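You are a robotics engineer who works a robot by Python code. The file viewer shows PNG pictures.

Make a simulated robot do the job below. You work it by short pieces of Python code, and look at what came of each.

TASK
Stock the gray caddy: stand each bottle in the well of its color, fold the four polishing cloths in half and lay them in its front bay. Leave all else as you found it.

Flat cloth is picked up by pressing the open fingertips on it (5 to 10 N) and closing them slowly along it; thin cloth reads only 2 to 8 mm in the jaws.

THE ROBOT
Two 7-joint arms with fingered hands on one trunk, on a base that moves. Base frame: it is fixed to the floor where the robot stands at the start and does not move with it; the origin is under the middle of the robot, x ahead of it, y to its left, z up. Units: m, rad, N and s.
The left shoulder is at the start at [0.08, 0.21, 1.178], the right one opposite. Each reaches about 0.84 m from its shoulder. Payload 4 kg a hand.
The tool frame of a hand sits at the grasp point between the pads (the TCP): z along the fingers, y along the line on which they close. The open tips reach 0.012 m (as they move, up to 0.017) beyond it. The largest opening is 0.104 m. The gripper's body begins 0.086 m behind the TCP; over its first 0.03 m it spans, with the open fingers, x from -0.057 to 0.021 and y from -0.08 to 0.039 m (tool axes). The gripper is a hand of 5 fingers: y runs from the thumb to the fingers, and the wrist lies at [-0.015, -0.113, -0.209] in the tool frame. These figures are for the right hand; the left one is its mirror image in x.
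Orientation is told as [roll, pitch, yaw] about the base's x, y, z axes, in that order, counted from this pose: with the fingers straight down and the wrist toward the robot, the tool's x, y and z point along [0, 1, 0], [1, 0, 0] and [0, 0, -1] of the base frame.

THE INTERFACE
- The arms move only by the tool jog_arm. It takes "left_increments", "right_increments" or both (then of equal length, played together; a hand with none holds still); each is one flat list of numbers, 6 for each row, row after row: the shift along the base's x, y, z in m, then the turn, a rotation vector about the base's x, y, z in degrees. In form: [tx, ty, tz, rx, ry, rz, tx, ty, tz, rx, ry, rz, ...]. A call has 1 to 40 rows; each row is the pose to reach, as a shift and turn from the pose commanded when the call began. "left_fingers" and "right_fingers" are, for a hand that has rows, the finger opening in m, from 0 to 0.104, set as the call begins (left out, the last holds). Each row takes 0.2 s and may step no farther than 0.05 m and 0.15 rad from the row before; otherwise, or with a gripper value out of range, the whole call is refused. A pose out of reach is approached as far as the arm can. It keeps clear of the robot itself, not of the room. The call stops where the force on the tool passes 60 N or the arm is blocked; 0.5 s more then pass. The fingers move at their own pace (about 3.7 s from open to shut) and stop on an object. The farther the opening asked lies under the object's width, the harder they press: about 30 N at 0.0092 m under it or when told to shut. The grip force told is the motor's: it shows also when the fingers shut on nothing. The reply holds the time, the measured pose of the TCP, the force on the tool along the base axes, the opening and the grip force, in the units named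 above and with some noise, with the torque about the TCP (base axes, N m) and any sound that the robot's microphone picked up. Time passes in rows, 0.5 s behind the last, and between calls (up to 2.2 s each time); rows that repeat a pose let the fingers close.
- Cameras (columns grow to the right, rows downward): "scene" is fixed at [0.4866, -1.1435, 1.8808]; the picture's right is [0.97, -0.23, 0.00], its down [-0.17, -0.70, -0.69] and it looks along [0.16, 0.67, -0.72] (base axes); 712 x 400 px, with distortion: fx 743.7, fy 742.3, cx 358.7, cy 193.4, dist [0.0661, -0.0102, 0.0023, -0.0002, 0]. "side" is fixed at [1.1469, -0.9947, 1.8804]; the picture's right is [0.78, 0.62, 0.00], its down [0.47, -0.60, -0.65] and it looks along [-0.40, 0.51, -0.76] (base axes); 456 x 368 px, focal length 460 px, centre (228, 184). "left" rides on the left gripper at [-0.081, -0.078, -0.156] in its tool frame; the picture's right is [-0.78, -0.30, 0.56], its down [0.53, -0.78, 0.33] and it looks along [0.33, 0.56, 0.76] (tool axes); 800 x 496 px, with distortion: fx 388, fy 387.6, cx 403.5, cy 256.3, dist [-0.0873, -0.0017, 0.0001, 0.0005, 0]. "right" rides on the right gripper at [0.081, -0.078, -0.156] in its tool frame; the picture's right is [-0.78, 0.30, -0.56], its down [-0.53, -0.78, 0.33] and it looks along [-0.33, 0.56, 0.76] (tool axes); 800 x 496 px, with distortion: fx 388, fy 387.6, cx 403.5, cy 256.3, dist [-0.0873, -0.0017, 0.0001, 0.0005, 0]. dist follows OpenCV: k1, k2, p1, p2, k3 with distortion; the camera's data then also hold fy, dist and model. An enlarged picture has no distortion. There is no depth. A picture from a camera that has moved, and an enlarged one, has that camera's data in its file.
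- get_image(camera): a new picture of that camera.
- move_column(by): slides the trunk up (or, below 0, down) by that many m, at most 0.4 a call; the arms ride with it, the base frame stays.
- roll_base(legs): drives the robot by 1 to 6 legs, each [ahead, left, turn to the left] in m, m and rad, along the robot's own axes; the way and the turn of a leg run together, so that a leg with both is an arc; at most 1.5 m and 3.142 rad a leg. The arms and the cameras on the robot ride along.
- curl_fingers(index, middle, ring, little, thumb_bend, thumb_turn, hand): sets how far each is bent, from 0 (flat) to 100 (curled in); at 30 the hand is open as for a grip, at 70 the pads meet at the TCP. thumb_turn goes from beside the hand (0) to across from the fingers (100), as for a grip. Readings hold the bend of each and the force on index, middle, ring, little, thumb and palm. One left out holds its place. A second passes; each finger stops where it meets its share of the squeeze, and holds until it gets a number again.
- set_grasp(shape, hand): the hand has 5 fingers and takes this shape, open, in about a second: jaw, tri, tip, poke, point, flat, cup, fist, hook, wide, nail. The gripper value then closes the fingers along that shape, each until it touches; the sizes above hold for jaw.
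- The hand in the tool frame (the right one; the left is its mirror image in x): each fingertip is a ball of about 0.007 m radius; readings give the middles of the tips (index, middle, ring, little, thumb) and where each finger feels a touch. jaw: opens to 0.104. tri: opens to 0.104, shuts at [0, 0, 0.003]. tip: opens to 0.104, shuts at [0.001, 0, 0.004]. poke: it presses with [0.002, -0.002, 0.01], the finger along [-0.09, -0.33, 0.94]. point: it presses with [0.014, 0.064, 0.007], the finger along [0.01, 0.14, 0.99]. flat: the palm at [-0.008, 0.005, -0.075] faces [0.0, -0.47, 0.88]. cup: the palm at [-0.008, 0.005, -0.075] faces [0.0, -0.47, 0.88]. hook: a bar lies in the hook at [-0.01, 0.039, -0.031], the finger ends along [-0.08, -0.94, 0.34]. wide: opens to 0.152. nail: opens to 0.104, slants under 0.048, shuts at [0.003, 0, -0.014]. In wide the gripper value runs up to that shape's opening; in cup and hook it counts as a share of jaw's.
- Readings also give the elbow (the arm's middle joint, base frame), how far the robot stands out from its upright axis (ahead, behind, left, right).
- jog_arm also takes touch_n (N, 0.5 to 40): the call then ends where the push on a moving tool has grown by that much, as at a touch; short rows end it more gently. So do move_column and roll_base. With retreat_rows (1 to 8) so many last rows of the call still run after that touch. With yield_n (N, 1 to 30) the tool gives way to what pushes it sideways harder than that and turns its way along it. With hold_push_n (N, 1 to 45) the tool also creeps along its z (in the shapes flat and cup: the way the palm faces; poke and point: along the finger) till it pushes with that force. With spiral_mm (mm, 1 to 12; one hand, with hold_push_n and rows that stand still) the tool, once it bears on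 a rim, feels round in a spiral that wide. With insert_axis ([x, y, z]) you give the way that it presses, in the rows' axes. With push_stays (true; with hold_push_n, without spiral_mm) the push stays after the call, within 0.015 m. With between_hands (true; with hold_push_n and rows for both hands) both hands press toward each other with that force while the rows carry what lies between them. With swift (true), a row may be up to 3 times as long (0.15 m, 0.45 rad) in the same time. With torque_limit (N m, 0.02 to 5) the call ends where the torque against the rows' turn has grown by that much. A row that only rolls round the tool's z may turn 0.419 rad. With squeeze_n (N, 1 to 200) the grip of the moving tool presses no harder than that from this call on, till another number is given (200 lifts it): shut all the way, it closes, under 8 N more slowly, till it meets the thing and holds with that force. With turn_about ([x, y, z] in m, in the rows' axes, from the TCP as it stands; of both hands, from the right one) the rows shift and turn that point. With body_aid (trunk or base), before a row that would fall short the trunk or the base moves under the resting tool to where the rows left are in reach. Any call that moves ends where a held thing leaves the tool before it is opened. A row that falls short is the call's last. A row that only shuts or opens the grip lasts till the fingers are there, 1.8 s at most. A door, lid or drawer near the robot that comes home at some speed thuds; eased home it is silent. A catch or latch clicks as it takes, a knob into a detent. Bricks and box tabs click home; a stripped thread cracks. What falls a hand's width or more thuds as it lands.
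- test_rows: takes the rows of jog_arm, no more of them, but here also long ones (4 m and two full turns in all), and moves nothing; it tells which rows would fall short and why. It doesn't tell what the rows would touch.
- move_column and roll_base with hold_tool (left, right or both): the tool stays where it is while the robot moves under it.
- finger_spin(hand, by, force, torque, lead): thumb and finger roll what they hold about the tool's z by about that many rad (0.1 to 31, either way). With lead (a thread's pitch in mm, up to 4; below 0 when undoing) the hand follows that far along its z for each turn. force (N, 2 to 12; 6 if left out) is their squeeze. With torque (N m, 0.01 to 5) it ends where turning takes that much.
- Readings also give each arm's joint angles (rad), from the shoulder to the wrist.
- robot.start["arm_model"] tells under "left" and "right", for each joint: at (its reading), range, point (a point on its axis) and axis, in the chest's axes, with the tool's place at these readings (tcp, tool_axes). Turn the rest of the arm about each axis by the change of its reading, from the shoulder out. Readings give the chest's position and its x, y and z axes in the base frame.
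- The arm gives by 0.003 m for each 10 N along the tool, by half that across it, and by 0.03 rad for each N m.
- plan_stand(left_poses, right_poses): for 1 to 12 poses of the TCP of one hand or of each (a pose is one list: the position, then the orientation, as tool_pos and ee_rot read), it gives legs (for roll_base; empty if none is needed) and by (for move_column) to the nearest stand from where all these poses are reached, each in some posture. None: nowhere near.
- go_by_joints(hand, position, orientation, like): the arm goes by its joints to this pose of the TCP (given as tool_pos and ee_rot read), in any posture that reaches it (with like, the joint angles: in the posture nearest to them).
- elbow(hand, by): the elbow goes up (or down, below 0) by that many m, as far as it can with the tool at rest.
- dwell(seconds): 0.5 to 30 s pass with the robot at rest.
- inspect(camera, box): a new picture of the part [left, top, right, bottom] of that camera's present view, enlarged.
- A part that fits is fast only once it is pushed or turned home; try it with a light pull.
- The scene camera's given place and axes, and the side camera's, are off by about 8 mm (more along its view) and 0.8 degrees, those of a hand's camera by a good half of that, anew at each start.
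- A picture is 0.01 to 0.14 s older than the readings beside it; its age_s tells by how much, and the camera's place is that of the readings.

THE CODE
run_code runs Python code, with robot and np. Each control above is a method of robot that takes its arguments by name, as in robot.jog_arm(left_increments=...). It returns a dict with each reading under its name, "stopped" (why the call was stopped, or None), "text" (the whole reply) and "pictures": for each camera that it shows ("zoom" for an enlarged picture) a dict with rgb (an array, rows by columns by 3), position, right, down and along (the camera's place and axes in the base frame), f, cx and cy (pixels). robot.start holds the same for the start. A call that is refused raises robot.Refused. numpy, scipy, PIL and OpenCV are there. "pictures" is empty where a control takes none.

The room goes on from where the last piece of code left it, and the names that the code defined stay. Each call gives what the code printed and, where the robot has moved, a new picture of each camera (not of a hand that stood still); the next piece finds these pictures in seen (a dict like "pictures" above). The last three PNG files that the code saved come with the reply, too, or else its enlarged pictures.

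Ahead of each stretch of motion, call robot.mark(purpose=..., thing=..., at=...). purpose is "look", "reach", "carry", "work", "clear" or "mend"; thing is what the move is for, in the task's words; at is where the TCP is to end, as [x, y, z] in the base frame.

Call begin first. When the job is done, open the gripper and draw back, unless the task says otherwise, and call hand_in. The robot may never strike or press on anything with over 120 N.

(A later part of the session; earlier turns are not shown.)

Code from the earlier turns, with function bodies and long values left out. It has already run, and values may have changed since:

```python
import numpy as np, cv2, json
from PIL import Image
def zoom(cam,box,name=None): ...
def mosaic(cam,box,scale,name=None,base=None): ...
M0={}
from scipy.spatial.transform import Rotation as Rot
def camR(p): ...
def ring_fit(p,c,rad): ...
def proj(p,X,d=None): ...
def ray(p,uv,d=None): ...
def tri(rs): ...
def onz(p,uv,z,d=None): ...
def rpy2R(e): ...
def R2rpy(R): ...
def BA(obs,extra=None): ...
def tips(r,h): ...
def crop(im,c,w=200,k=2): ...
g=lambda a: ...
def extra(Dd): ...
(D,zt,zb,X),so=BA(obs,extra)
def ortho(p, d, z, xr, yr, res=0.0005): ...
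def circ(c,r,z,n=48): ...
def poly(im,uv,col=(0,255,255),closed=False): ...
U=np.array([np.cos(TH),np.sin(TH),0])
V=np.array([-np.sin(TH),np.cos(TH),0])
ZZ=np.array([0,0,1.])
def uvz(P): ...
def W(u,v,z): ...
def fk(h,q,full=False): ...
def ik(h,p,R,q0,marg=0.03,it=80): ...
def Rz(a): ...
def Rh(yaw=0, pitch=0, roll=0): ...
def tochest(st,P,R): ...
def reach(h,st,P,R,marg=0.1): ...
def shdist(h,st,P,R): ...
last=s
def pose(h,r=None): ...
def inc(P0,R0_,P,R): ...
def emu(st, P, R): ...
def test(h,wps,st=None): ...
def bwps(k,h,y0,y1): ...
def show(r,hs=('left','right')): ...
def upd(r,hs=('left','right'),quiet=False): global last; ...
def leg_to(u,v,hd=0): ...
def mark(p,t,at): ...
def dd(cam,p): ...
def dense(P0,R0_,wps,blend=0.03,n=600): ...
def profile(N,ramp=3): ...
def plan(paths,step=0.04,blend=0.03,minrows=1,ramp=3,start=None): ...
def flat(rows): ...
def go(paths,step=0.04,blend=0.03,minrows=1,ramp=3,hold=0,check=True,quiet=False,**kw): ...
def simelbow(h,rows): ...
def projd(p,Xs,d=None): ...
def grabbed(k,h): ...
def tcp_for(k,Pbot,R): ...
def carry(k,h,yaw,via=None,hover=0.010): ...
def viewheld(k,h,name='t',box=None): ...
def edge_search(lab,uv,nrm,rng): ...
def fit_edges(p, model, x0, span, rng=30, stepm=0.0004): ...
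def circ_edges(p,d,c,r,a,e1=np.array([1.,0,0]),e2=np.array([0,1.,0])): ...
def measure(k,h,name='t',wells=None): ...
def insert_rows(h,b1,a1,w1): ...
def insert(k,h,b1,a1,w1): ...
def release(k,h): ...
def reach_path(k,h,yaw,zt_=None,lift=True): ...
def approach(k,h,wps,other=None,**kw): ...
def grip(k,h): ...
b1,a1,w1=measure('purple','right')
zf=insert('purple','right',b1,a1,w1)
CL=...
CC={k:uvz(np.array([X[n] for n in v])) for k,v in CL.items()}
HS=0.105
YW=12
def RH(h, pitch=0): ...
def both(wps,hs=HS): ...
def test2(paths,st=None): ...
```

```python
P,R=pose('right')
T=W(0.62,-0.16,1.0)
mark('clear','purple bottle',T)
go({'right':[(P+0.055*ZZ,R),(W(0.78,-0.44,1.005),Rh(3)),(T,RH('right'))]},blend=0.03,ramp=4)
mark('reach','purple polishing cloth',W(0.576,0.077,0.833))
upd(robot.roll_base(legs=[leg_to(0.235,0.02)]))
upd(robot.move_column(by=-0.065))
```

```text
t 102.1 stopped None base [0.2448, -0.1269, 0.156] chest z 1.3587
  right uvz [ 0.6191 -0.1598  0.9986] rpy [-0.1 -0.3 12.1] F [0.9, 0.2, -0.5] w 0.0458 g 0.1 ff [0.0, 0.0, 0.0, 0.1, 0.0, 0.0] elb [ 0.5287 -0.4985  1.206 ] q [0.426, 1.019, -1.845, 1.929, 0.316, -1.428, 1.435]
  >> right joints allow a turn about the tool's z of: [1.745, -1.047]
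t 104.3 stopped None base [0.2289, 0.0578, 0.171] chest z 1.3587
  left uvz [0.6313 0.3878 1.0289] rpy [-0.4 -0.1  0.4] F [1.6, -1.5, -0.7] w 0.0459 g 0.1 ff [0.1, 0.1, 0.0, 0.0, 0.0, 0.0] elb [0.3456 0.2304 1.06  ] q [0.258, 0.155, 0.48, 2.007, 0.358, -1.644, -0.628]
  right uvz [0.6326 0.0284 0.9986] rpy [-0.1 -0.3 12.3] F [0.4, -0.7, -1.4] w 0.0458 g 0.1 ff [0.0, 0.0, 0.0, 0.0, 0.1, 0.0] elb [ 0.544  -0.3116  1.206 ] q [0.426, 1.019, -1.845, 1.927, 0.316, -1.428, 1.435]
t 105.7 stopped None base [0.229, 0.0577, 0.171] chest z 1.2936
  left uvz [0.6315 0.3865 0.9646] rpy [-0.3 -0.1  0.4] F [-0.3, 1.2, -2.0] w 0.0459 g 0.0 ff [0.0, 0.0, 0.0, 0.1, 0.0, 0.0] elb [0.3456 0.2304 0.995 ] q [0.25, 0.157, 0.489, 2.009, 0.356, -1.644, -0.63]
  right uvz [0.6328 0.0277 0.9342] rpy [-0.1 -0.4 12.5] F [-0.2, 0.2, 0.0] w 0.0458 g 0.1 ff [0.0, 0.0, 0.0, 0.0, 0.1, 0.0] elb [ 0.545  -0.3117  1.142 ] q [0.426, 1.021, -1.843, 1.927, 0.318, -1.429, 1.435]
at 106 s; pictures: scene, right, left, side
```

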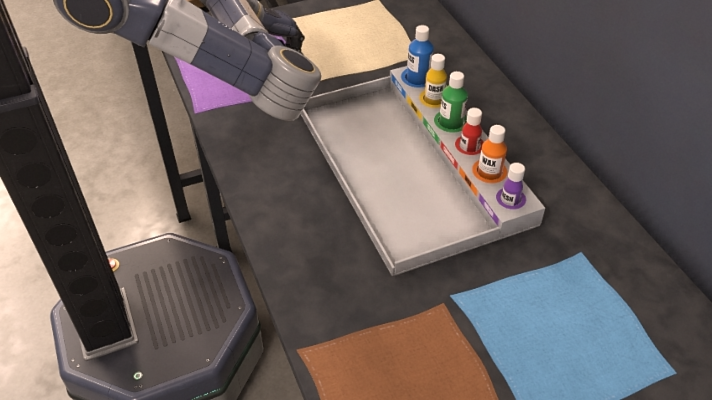

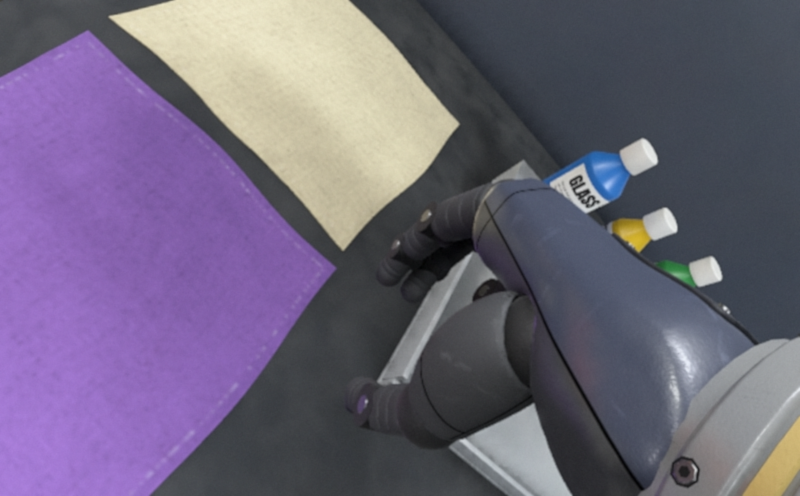

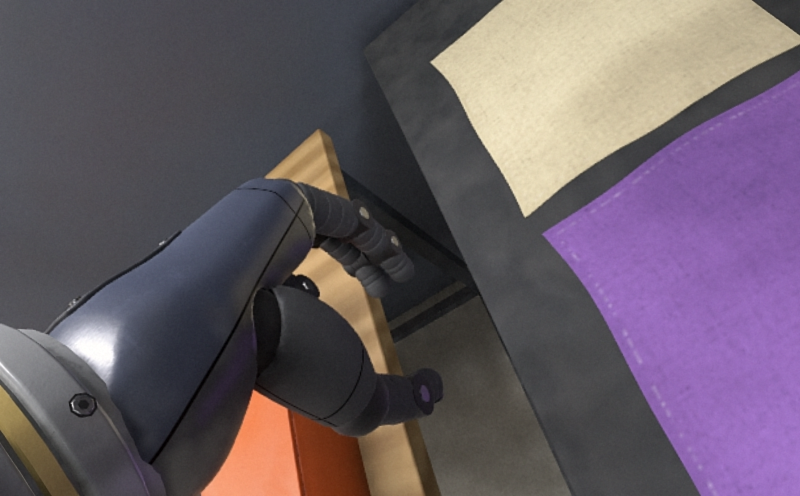

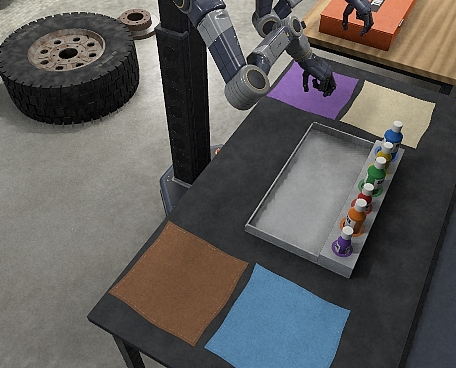

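```python
def orthoT(p,d,z,ur,vr,res=0.0005):
    us=np.arange(ur[1],ur[0],-res);vs=np.arange(vr[1],vr[0],-res)
    Gd=us[:,None,None]*U+vs[None,:,None]*V+z*ZZ
    uv=projd(p,Gd,d).astype(np.float32);uv[((Gd-p['position'])@p['along'])<0.01]=-10
    return cv2.remap(p['rgb'],uv[...,0],uv[...,1],cv2.INTER_LINEAR),us,vs
def grid(o,us,vs,st=0.05):
    o=o.copy()
    for u in np.arange(np.ceil(us[-1]/st)*st,us[0],st):
        i=int(np.argmin(abs(us-u)));o[i,::6]=(255,255,255);cv2.putText(o,'%.2f'%u,(2,i-2),0,0.4,(255,255,0),1)
    for v in np.arange(np.ceil(vs[-1]/st)*st,vs[0],st):
        j=int(np.argmin(abs(vs-v)));o[::6,j]=(255,255,255);cv2.putText(o,'%.2f'%v,(j+2,12),0,0.4,(255,255,0),1)
    return o
PIN={}
for k,c in CC.items():
    m=c.mean(0);res_={}
    for cam in('side','scene'):
        o,us,vs=orthoT(M0[cam],D[cam],zt,(m[0]-0.148,m[0]+0.148),(m[1]-0.15,m[1]+0.15))
        lab=cv2.GaussianBlur(cv2.cvtColor(o,cv2.COLOR_RGB2LAB).astype(np.float32),(0,0),1)
        ref=np.median(lab[250:350,250:350].reshape(-1,3),0);mask=np.linalg.norm((lab-ref)*[0.35,1,1],axis=2)<20
        out=[]
        for dv in(0.105,0.06,0,-0.06,-0.105):
            j=int(np.argmin(abs(vs-m[1]-dv)));ii=np.where(mask[:,j])[0]
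            out.append((round(us[ii[-1]],4),round(us[ii[0]],4)) if len(ii) else None)
        print(k,cam,[(float(a),float(b),round(float(a+b)/2,4)) for a,b in [q for q in out if q]])
```

```text
purple side [(0.4729, 0.7064, 0.5897), (0.4674, 0.7084, 0.5879), (0.4509, 0.7139, 0.5824), (0.4519, 0.7074, 0.5796), (0.4474, 0.7054, 0.5764)]
purple scene [(0.4494, 0.6974, 0.5734), (0.4544, 0.7094, 0.5819), (0.4524, 0.7144, 0.5834), (0.4529, 0.7084, 0.5806), (0.4484, 0.7059, 0.5772)]
beige side [(0.7325, 0.99, 0.8613), (0.7355, 0.991, 0.8633), (0.7325, 0.9955, 0.864), (0.732, 0.9885, 0.8602), (0.7265, 0.9855, 0.856)]
beige scene [(0.733, 0.991, 0.862), (0.7365, 0.992, 0.8642), (0.7335, 0.996, 0.8648), (0.733, 0.989, 0.861), (0.727, 0.986, 0.8565)]
brown side [(0.4523, 0.7113, 0.5818), (0.4543, 0.7113, 0.5828), (0.4503, 0.7148, 0.5826), (0.4298, 0.7073, 0.5685), (0.4423, 0.7028, 0.5726)]
brown scene [(0.4533, 0.7113, 0.5823), (0.4558, 0.7113, 0.5836), (0.5443, 0.7148, 0.6296), (0.6863, 0.7068, 0.6966)]
blue side [(0.7324, 0.9904, 0.8614), (0.7359, 0.9919, 0.8639), (0.7329, 0.9964, 0.8646), (0.7329, 0.9394, 0.8361), (0.7269, 0.8589, 0.7929)]
blue scene [(0.7324, 0.9909, 0.8617), (0.7359, 0.9919, 0.8639), (0.7334, 0.9964, 0.8649), (0.7324, 0.9889, 0.8607), (0.7939, 0.9859, 0.8899)]
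at 106 s; pictures: none, as the robot has not moved
```

```python
PIN={'purple':(0.578,0.577),'beige':(0.8615,0.856),'brown':(0.582,0.5726),'blue':(0.8615,0.8565)}
def pinpos(k,h,z):
    sg=1 if h=='left' else -1
    return W(PIN[k][0 if sg>0 else 1],CC[k].mean(0)[1]+sg*HS,z)
HH=('left','right')
mark('reach','purple polishing cloth',pinpos('purple','right',0.833))
for h in HH: upd(robot.set_grasp(shape='jaw',hand=h),quiet=True)
pth={h:[(pinpos('purple',h,0.885),RH(h)),(pinpos('purple',h,0.839),RH(h))] for h in HH}
go(pth,step=0.025,minrows=9,left_fingers=0.05,right_fingers=0.05)
for h in HH: print(uvz(tips(last,h)))
```

```text
t 110.1 stopped None base [0.229, 0.0577, 0.171] chest z 1.2944
  left uvz [0.5778 0.2873 0.8388] rpy [  0.1   0.1 -12.1] F [1.1, 0.3, -0.5] w 0.0494 g 0.0 ff [0.0, 0.1, 0.0, 0.1, 0.0, 0.0] elb [0.1924 0.2108 1.021 ] q [0.12, -0.363, 0.295, 1.946, 0.503, -1.079, -0.705]
  right uvz [0.5761 0.0768 0.8388] rpy [ 0.   0.  11.9] F [0.4, 0.2, 0.9] w 0.0491 g 0.0 ff [0.1, 0.0, 0.0, 0.1, 0.0, 0.0] elb [ 0.5283 -0.2523  1.091 ] q [0.216, 0.801, -1.972, 1.696, 0.08, -1.391, 1.653]
  >> left joints allow a turn about the tool's z of: [1.222, -2.094] | right joints allow a turn about the tool's z of: [1.745, -6.283]
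[[0.6074 0.2751 0.8345]
 [0.6116 0.2908 0.8342]
 [0.616  0.3069 0.8382]
 [0.6208 0.3215 0.8503]
 [0.5458 0.2943 0.8357]]
[[0.6069 0.0896 0.8352]
 [0.6106 0.0724 0.8347]
 [0.6137 0.0574 0.8384]
 [0.6184 0.0428 0.8507]
 [0.5439 0.0709 0.8357]]
at 110 s; pictures: scene, right, left, side
```

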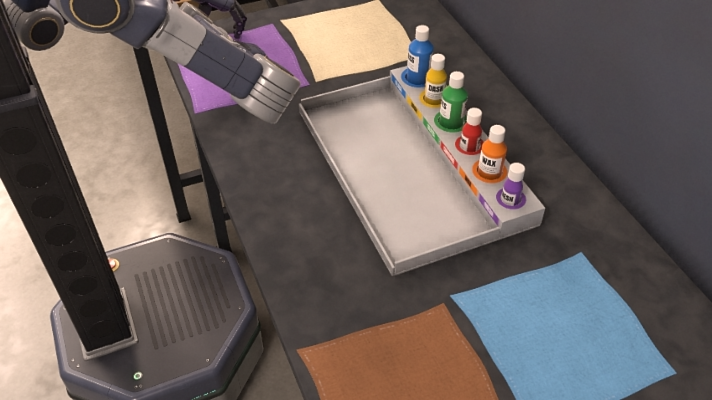

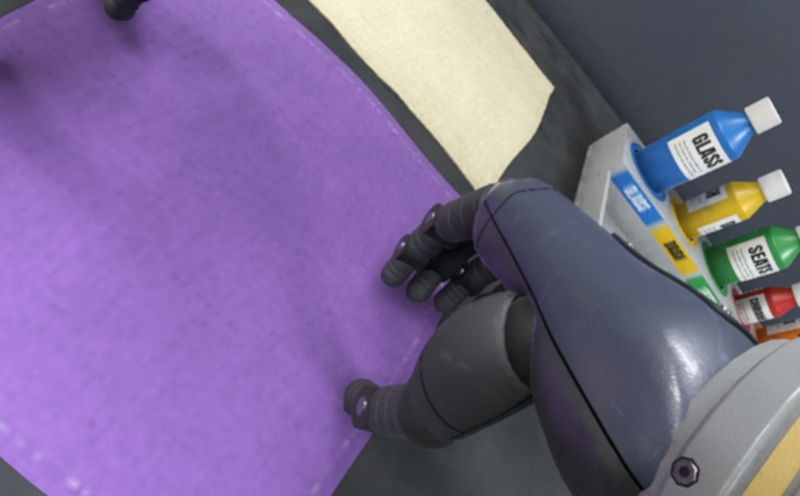

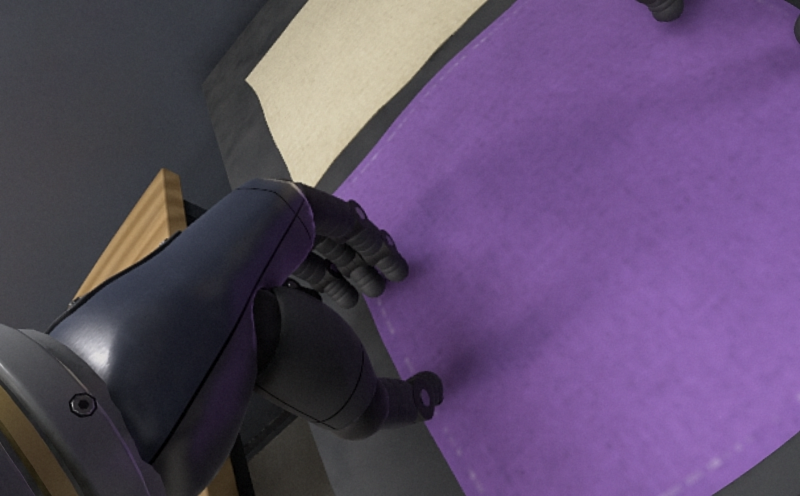

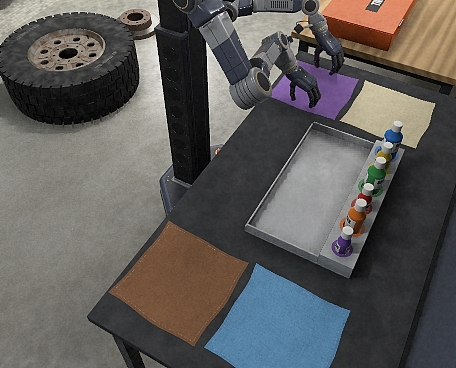

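```python
mark('work','purple polishing cloth',pinpos('purple','right',0.832))
def press(k,n=7):
    rows={}
    for h in HH:
        P,R=pose(h);a=np.array(inc(P,R,pinpos(k,h,0.8345),RH(h,1)))
        rows[h]=np.array([a*0.6]+[a]*6)
    upd(robot.jog_arm(**flat(rows),hold_push_n=n))
    for h in HH: print(uvz(tips(last,h))[:,2])
press('purple')
```

```text
t 112.0 stopped None base [0.229, 0.0577, 0.171] chest z 1.2943
  left uvz [0.5783 0.2876 0.8332] rpy [  0.3  -0.9 -12.1] F [1.5, -2.1, 4.7] w 0.0498 g 0.1 ff [0.1, 0.0, 0.0, 0.1, 0.0, 0.0] elb [0.1893 0.2103 1.022 ] q [0.122, -0.374, 0.297, 1.927, 0.525, -1.037, -0.731]
  right uvz [0.5779 0.0778 0.8328] rpy [-0.  -0.8 11.9] F [-0.4, 0.4, 5.4] w 0.0498 g 0.1 ff [0.0, 0.0, 0.0, 0.0, 0.1, 0.0] elb [ 0.5263 -0.2519  1.089 ] q [0.213, 0.791, -1.981, 1.674, 0.054, -1.374, 1.663]
  >> left joints allow a turn about the tool's z of: [1.396, -0.873] | right joints allow a turn about the tool's z of: [1.745, -6.283]
[0.8295 0.8292 0.8333 0.8455 0.8295]
[0.8297 0.8292 0.8329 0.8452 0.8288]
at 112 s; pictures: scene, right, left, side
```

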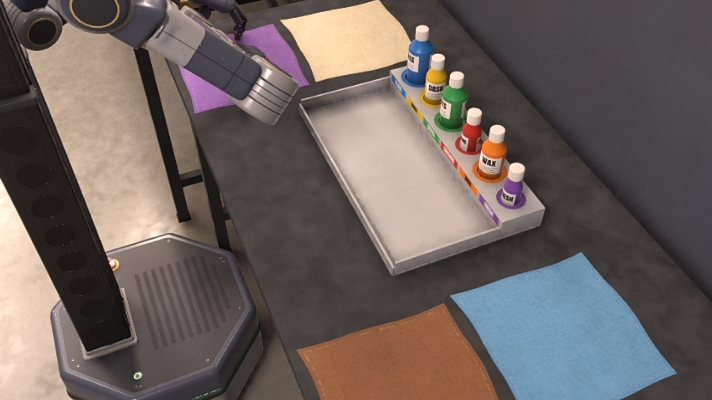

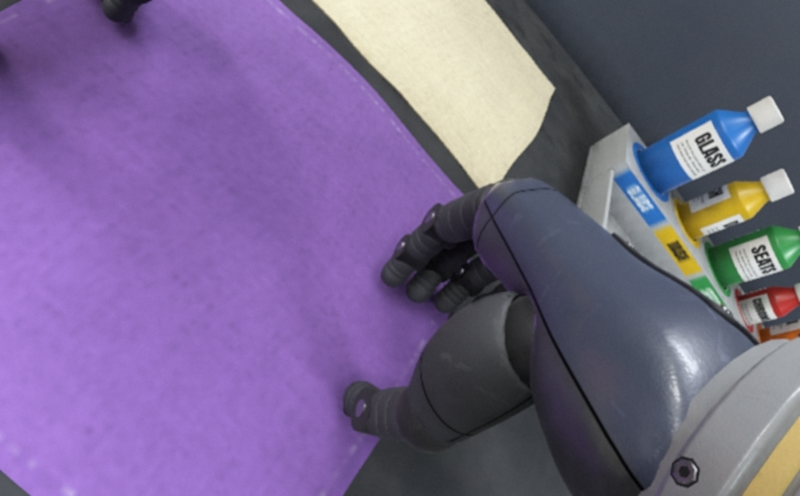

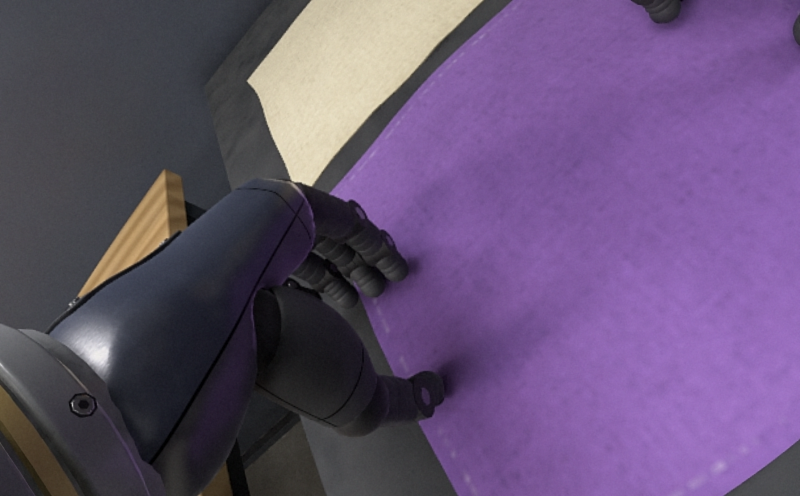

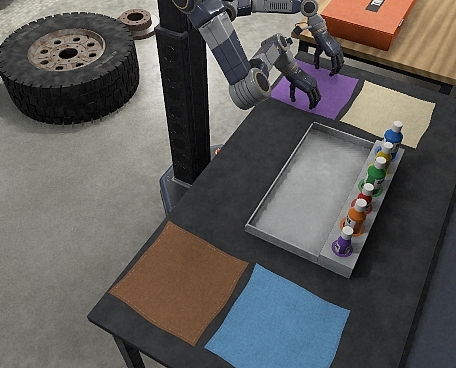

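```python
def pinch(n=7,N=12):
    upd(robot.jog_arm(left_increments=[0]*6*N,right_increments=[0]*6*N,left_fingers=0.0,right_fingers=0.0,hold_push_n=n,squeeze_n=25))
    for h in HH: print(last[h+'_fingertips'])
pinch()
```

```text
t 114.8 stopped stopped in row 2 (right hand): the held thing left the tool; the commanded pose is now the measured one base [0.229, 0.0577, 0.171] chest z 1.2943
  left uvz [0.5766 0.2874 0.8323] rpy [  0.3  -0.6 -12.1] F [1.1, -0.8, -1.3] w 0.0 g 24.9 ff [0.0, 0.0, 0.0, 0.0, 0.0, 0.0] elb [0.1881 0.2095 1.023 ] q [0.122, -0.379, 0.295, 1.929, 0.522, -1.038, -0.728]
  right uvz [0.5776 0.0778 0.8328] rpy [-0.1 -0.8 11.9] F [-1.4, -0.9, 3.1] w 0.0 g 0.2 ff [0.1, 0.0, 0.1, 0.0, 0.2, 0.1] elb [ 0.5263 -0.2519  1.088 ] q [0.213, 0.787, -1.981, 1.676, 0.052, -1.379, 1.663]
  >> left joints allow a turn about the tool's z of: [1.396, -2.094] | right joints allow a turn about the tool's z of: [1.92, -6.283] | stopped in row 2 (right hand): the held thing left the tool; the commanded pose is now the measured one
[[-0.0062, -0.0023, 0.002], [0.0121, -0.0038, 0.0027], [0.0277, -0.0001, 0.0003], [0.0429, 0.0014, -0.0125], [0.0027, -0.0087, 0.0]]
[[0.0058, -0.0005, 0.0035], [-0.0114, -0.0009, 0.0037], [-0.027, -0.0006, 0.0], [-0.0429, 0.0023, -0.0119], [-0.0015, -0.0107, 0.003]]
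at 115 s; pictures: scene, right, left, side
```

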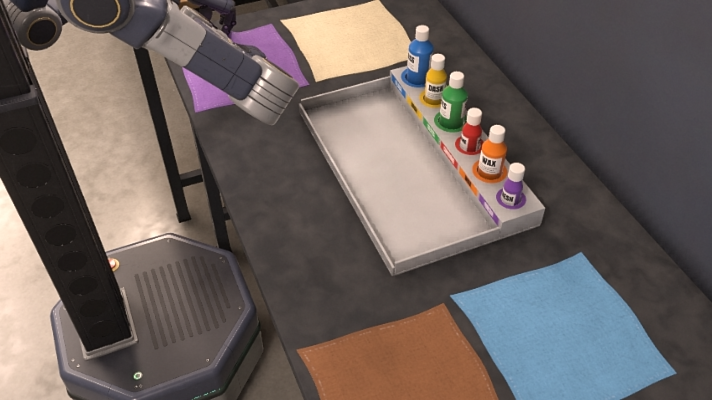

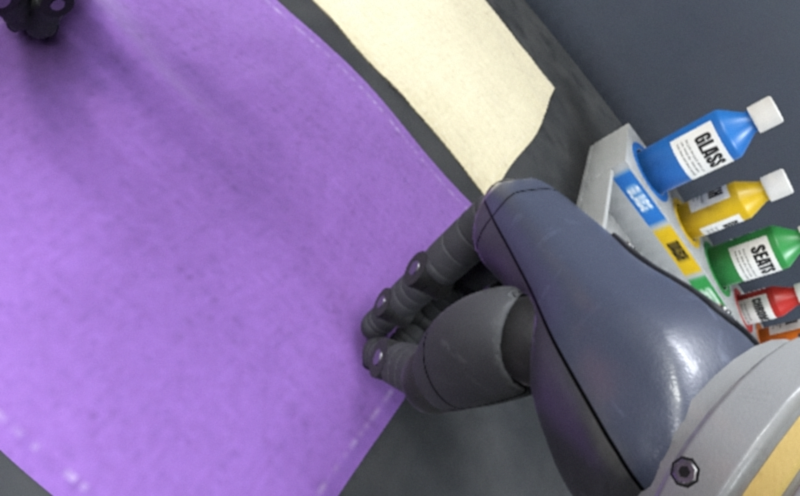

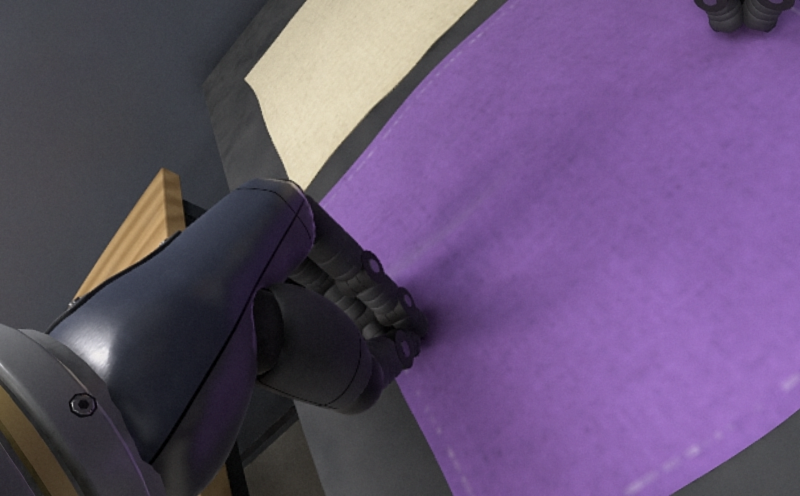

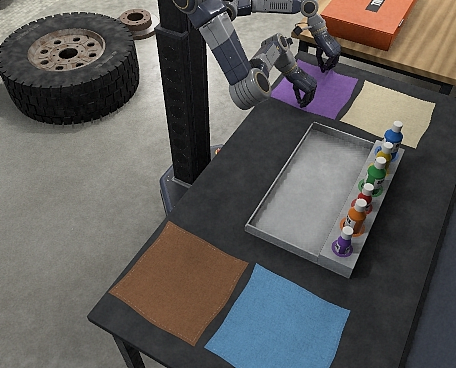

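```python
print(last['text'])
pl=zoom('left',[300,220,560,400]);pr=zoom('right',[260,240,520,420])
Image.fromarray(np.vstack([g(pl['rgb']),g(pr['rgb'])])).save('t.png')
pl=zoom('left',[640,0,800,100]);pr=zoom('right',[0,0,160,100])
Image.fromarray(np.vstack([g(pl['rgb']),g(pr['rgb'])])).save('t2.png')
ps=zoom('side',[260,45,370,130]);Image.fromarray(g(ps['rgb'])).resize((912,736)).save('t3.png')
```

```text
clock: 114.8
left_tool_pos: [0.5229, 0.3764, 0.8323]
left_ee_rot: [0.005, -0.01, -0.049]
left_force: [1.1, -0.8, -1.3]
left_mean force: [-5.79, -1.53, 8.29]
left_moment: [0.2, -0.06, 0.08]
left_grip_width: 0.0
left_grasp_force: 24.9
left_shape: jaw
left_bend: [72.0, 73.0, 72.0, 72.0, 65.0, 100.0]
left_finger forces: [0.0, 0.0, 0.0, 0.0, 0.0, 0.0]
left_fingertips: [[-0.0062, -0.0023, 0.002], [0.0121, -0.0038, 0.0027], [0.0277, -0.0001, 0.0003], [0.0429, 0.0014, -0.0125], [0.0027, -0.0087, 0.0]]
left_joint angles: [0.122, -0.379, 0.295, 1.929, 0.522, -1.038, -0.728]
left_elbow: [0.152, 0.237, 1.023]
right_tool_pos: [0.5576, 0.1697, 0.8328]
right_ee_rot: [-0.002, -0.014, 0.37]
right_force: [-1.4, -0.9, 3.1]
right_mean force: [0.13, -0.16, -0.7]
right_moment: [0.0, -0.05, 0.02]
right_grip_width: 0.0
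right_grasp_force: 0.2
right_shape: jaw
right_bend: [71.0, 72.0, 72.0, 72.0, 69.0, 100.0]
right_finger forces: [0.1, 0.0, 0.1, 0.0, 0.2, 0.1]
right_fingertips: [[0.0058, -0.0005, 0.0035], [-0.0114, -0.0009, 0.0037], [-0.027, -0.0006, 0.0], [-0.0429, 0.0023, -0.0119], [-0.0015, -0.0107, 0.003]]
right_joint angles: [0.213, 0.787, -1.981, 1.676, 0.052, -1.379, 1.663]
right_elbow: [0.56, -0.164, 1.088]
left joints allow a turn about the tool's z of: [1.396, -2.094]
right joints allow a turn about the tool's z of: [1.92, -6.283]
trunk travel left (down, up): [-0.669, 0.171]
robot x, y, heading: [0.229, 0.0577, 0.171]
stands out: [0.39, 0.27, 0.36, 0.34]
chest position: [0.2308, 0.0597, 1.2943]
chest axes: [[0.9864, 0.1644, -0.0012], [-0.1644, 0.9864, -0.0003], [0.0012, 0.0005, 1.0]]
stopped in row 2 (right hand): the held thing left the tool; the commanded pose is now the measured one
at 115 s; pictures: t.png, t2.png, t3.png
```

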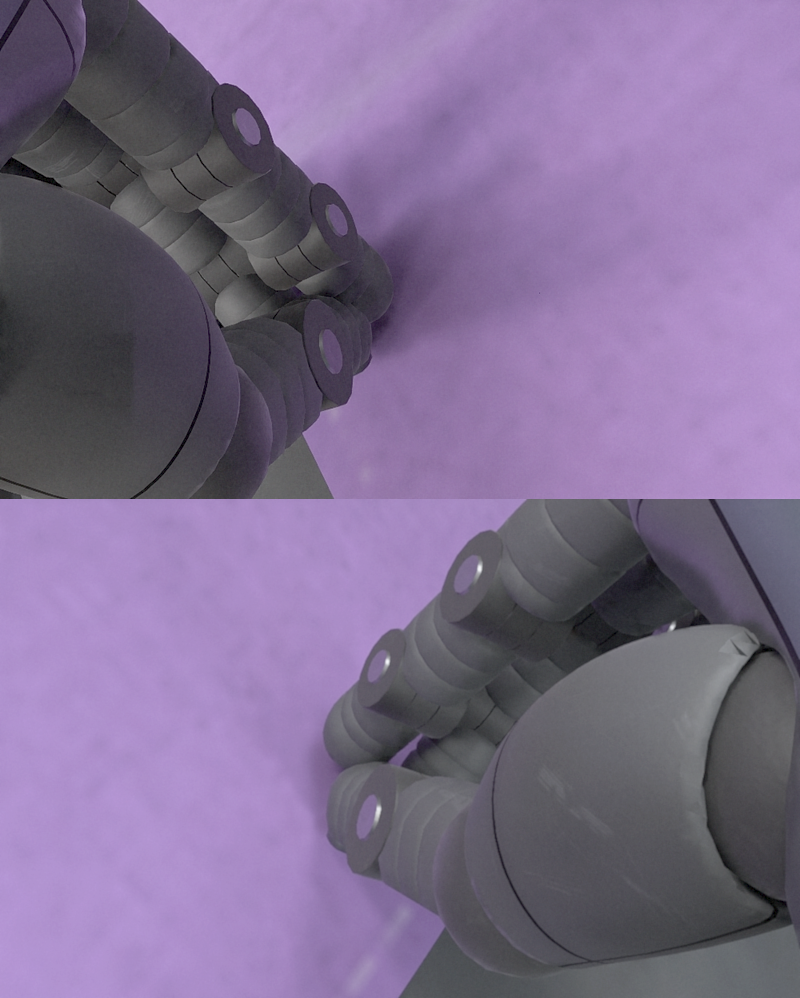

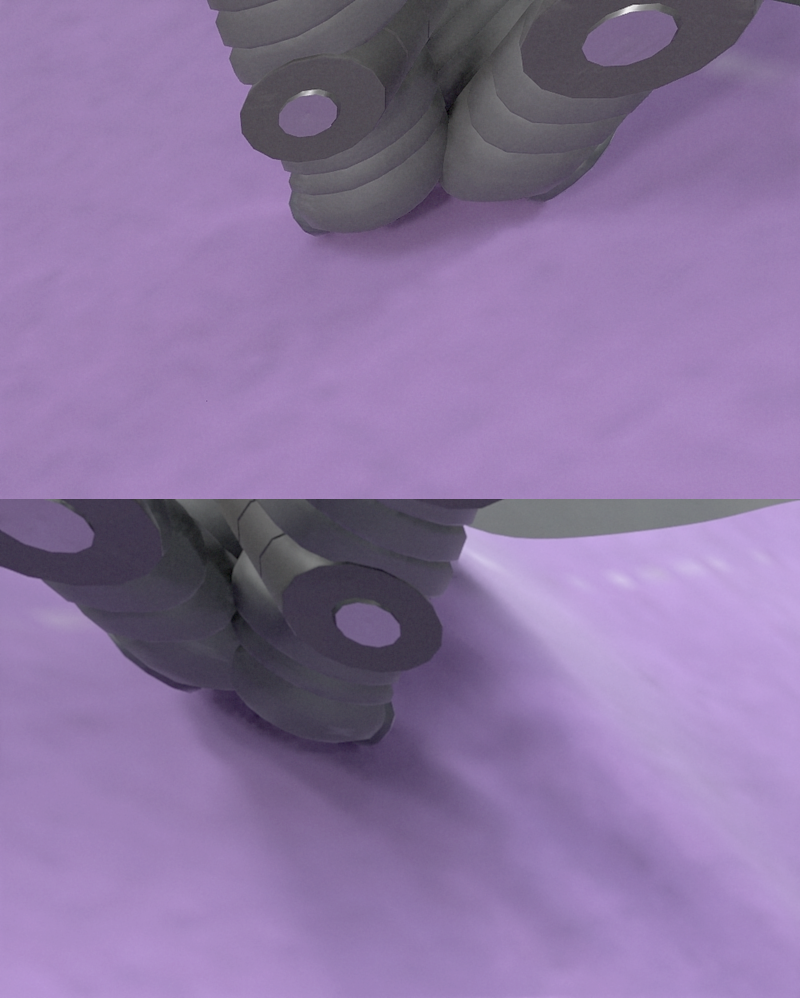

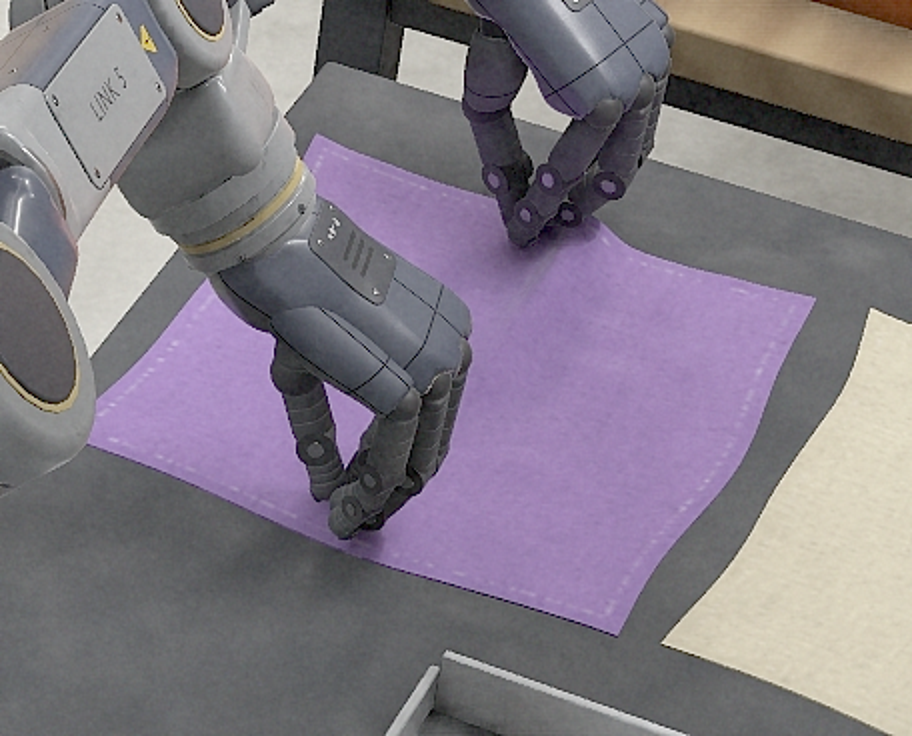

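```python
for n,uv in dict(pA=(318,134),pB=(88,443),pC=(619,634),pD=(816,298)).items():
    print(n,uvz(onz(ps,(np.array(uv)+0.5)/2-0.5,zt,D['side'])),uvz(X[n]))
mark('mend','purple polishing cloth',pinpos('purple','right',0.832))
rows={}
for h in HH:
    P,R=pose(h);a=np.array(inc(P,R,pinpos('purple',h,0.840),RH(h,0.5)));rows[h]=np.array([a]*2)
upd(robot.jog_arm(**flat(rows)),quiet=True)
upd(robot.jog_arm(left_increments=[0]*6*6,right_increments=[0]*6*6,left_fingers=0.085,right_fingers=0.085))
for h in HH: print(last[h+'_fingertips'],last.get(h+'_mean force'))
```

```text
pA [0.4556 0.3186 0.8227] [0.4454 0.314  0.8227]
pB [0.4606 0.058  0.8227] [0.4462 0.0541 0.8228]
pC [0.707  0.0528 0.8227] [0.7078 0.0516 0.8228]
pD [0.7037 0.3109 0.8227] [0.7063 0.3098 0.8227]
t 117.7 stopped None base [0.229, 0.0577, 0.171] chest z 1.2944
  left uvz [0.5783 0.2873 0.8402] rpy [  0.3  -0.7 -12.1] F [2.2, 0.6, 0.5] w 0.0859 g 0.0 ff [0.0, 0.0, 0.0, 0.0, 0.0, 0.1] elb [0.1893 0.2103 1.022 ] q [0.122, -0.372, 0.297, 1.951, 0.513, -1.063, -0.716]
  right uvz [0.5764 0.0771 0.8375] rpy [-0.2 -0.7 11.9] F [0.7, -0.7, -1.1] w 0.0854 g 0.0 ff [0.0, 0.0, 0.0, 0.1, 0.0, 0.0] elb [ 0.5263 -0.252   1.089 ] q [0.216, 0.791, -1.977, 1.693, 0.058, -1.393, 1.656]
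  >> left joints allow a turn about the tool's z of: [1.222, -2.094] | right joints allow a turn about the tool's z of: [1.745, -6.283]
[[-0.0056, 0.0494, 0.003], [0.0117, 0.0488, 0.0042], [0.0278, 0.0498, -0.0004], [0.0435, 0.0503, -0.015], [-0.0001, -0.0503, 0.0029]] [2.16, 0.62, 0.51]
[[0.0059, 0.0501, 0.0033], [-0.0107, 0.0499, 0.0042], [-0.028, 0.0503, -0.0002], [-0.043, 0.0487, -0.0152], [0.0, -0.0507, 0.0028]] [0.7, -0.6, -1.04]
at 118 s; pictures: scene, right, left, side
```

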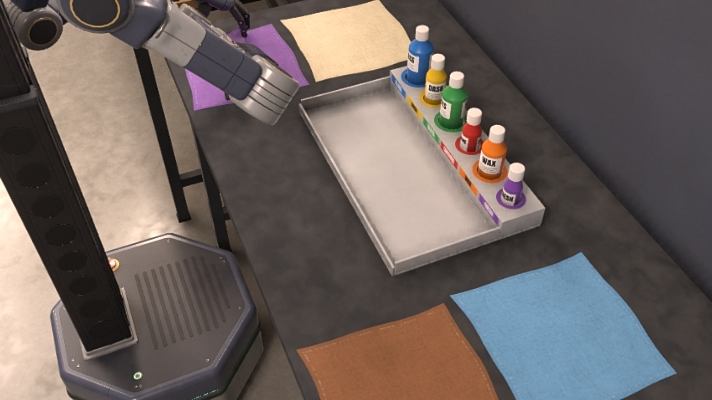

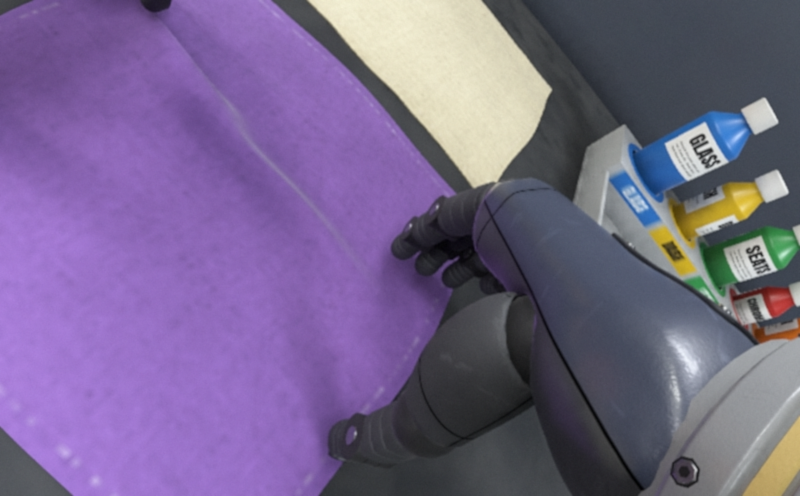

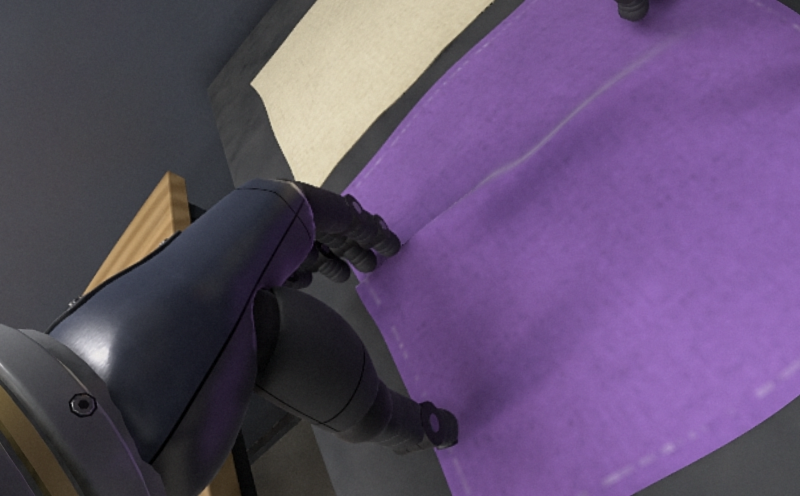

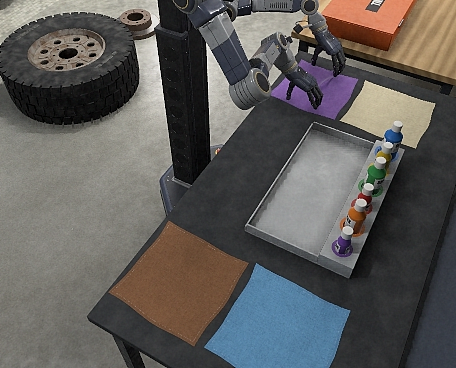

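```python
pl=zoom('left',[340,30,700,300]);pr=zoom('right',[100,0,460,290])
Image.fromarray(np.vstack([g(pl['rgb']),g(pr['rgb'])])).save('t.png')
pl=zoom('left',[590,0,680,50]);pr=zoom('right',[110,0,200,50])
Image.fromarray(np.vstack([g(pl['rgb']),g(pr['rgb'])])).save('t2.png')
ps=zoom('side',[260,45,370,130]);Image.fromarray(g(ps['rgb'])).resize((912,736)).save('t3.png')
```

```text
at 118 s; pictures: t.png, t2.png, t3.png
```

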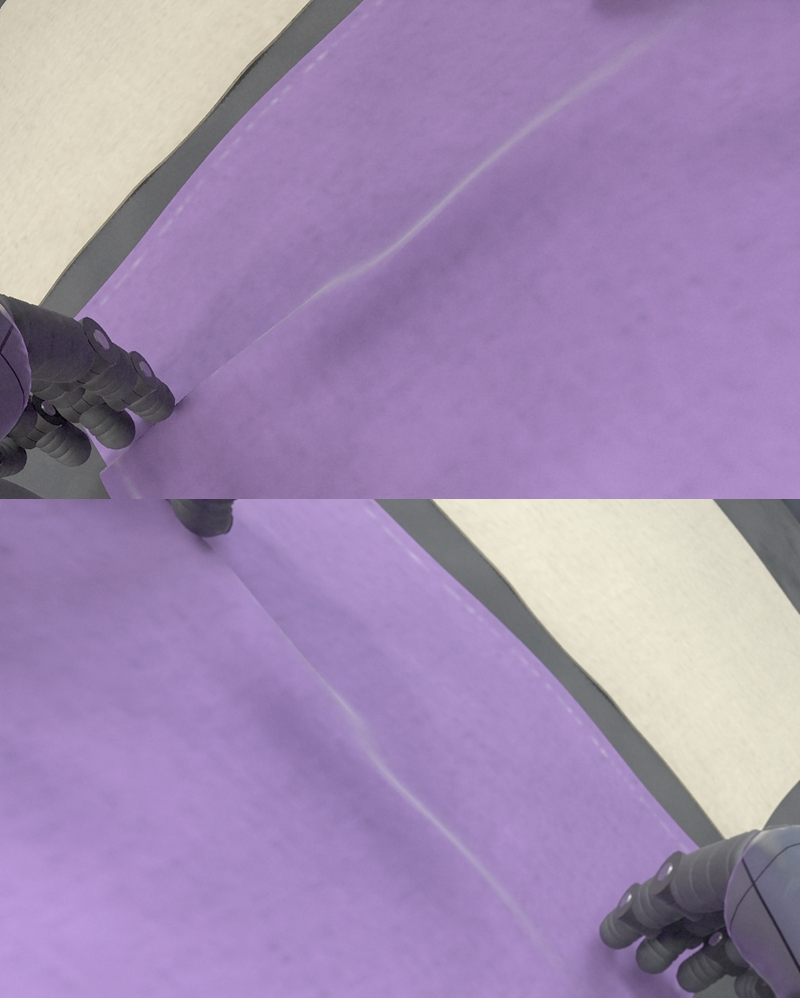

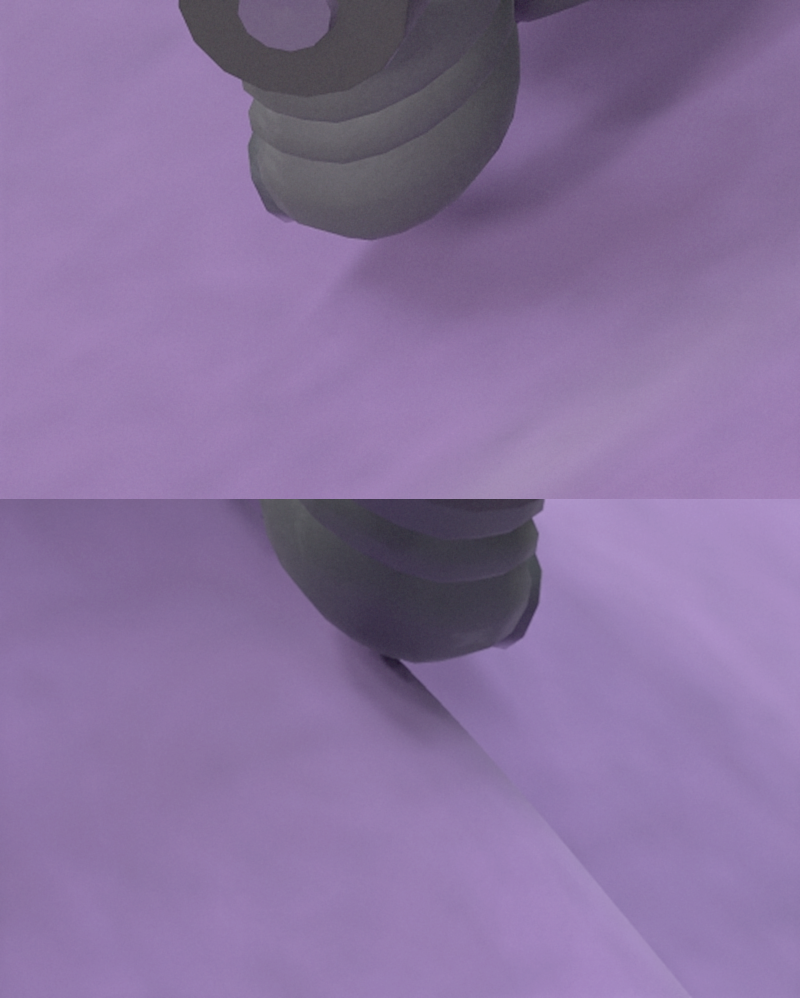

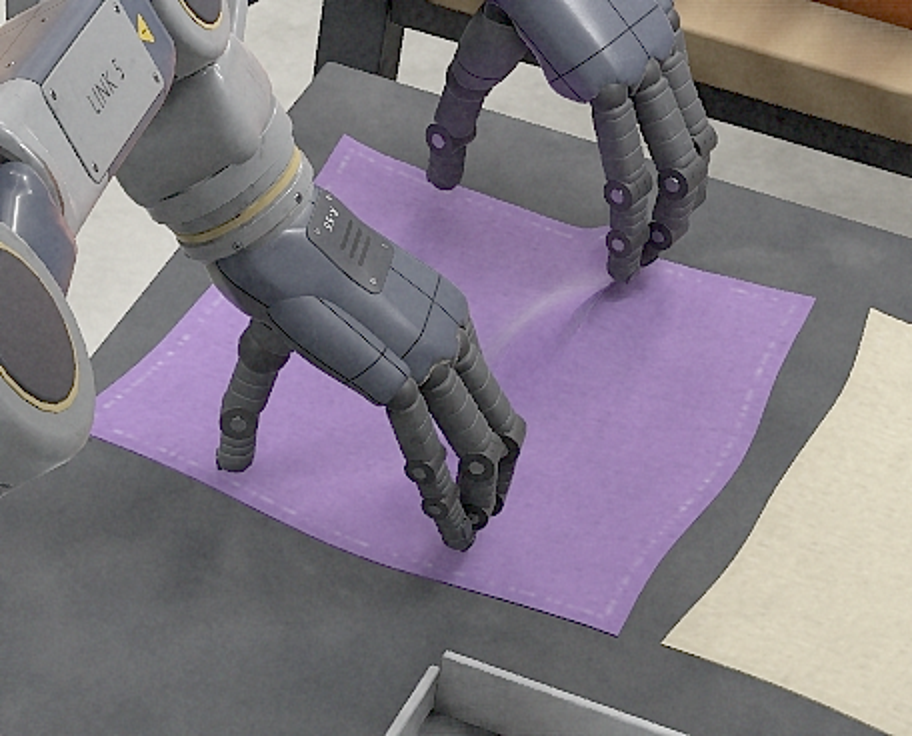

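```python
print('pA',uvz(onz(ps,(np.array((345,134))+0.5)/2-0.5,zt,D['side'])))
PIN['purple']=(0.596,0.578)
rows={}
P,R=pose('left');T=pinpos('purple','left',0.836)
rows['left']=np.array([inc(P,R,p_,RH('left',0)) for p_ in (P+0.006*ZZ,P+0.012*ZZ+0.004*U,T+0.016*ZZ-0.003*U,T+0.012*ZZ,T+0.005*ZZ,T)])
P,R=pose('right');a=np.array(inc(P,R,pinpos('purple','right',0.836),RH('right',0)));rows['right']=np.array([a*f for f in np.linspace(1/6,1,6)])
upd(robot.jog_arm(**flat(rows)))
upd(robot.jog_arm(left_increments=[0]*6*10,right_increments=[0]*6*10,hold_push_n=10))
for h in HH: print(uvz(tips(last,h))[:,2],last.get(h+'_mean force'),last[h+'_moment'],last[h+'_fingertips'])
print([l for l in last['text'].split('\n') if 'touch' in l])
```

```text
pA [0.4668 0.3248 0.8227]
t 119.4 stopped None base [0.229, 0.0577, 0.171] chest z 1.2944
  left uvz [0.5958 0.2878 0.8362] rpy [ -0.1   0.  -12.1] F [1.6, -1.6, 0.0] w 0.0859 g 0.2 ff [0.0, 0.0, 0.0, 0.1, 0.1, 0.0] elb [0.2092 0.2141 1.014 ] q [0.11, -0.3, 0.293, 1.901, 0.482, -1.089, -0.691]
  right uvz [0.5785 0.0782 0.8361] rpy [-0.   0.6 11.9] F [0.3, -1.7, -0.8] w 0.0854 g 0.0 ff [0.0, 0.0, 0.0, 0.0, 0.1, 0.1] elb [ 0.5273 -0.2521  1.09  ] q [0.215, 0.794, -1.958, 1.681, 0.089, -1.379, 1.635]
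  >> left joints allow a turn about the tool's z of: [1.396, -2.094] | right joints allow a turn about the tool's z of: [1.745, -1.396]
t 121.9 stopped None base [0.229, 0.0577, 0.171] chest z 1.2945
  left uvz [0.5963 0.2878 0.8323] rpy [  0.2  -0.5 -11.8] F [-1.5, -0.8, 10.7] w 0.0858 g 6.7 ff [0.0, 0.1, 0.0, 0.0, 0.0, 0.1] elb [0.2092 0.2141 1.014 ] q [0.108, -0.302, 0.29, 1.883, 0.482, -1.063, -0.695]
  right uvz [0.5786 0.0782 0.8317] rpy [ 0.1  0.  11.9] F [0.4, -0.3, 11.2] w 0.0862 g 4.2 ff [0.0, 0.0, 0.0, 0.0, 0.0, 0.0] elb [ 0.5252 -0.2528  1.088 ] q [0.218, 0.785, -1.965, 1.665, 0.07, -1.361, 1.641]
  >> left joints allow a turn about the tool's z of: [1.396, -2.094] | right joints allow a turn about the tool's z of: [1.92, -1.396]
[0.8297 0.8286 0.8321 0.8472 0.8289] [-1.12, -0.83, 9.13] [0.2, -0.18, 0.25] [[-0.0056, 0.0494, 0.003], [0.0117, 0.0488, 0.0042], [0.0274, 0.0473, 0.0007], [0.0431, 0.0484, -0.0143], [-0.0007, -0.0502, 0.0029]]
[0.8269 0.8287 0.8323 0.8447 0.8278] [0.92, -1.24, 8.46] [0.27, -0.13, 0.25] [[0.0064, 0.0468, 0.0048], [-0.0109, 0.0481, 0.003], [-0.0285, 0.0438, -0.0007], [-0.0428, 0.044, -0.0131], [-0.0002, -0.0497, 0.0039]]
[]
at 122 s; pictures: scene, right, left, side
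```

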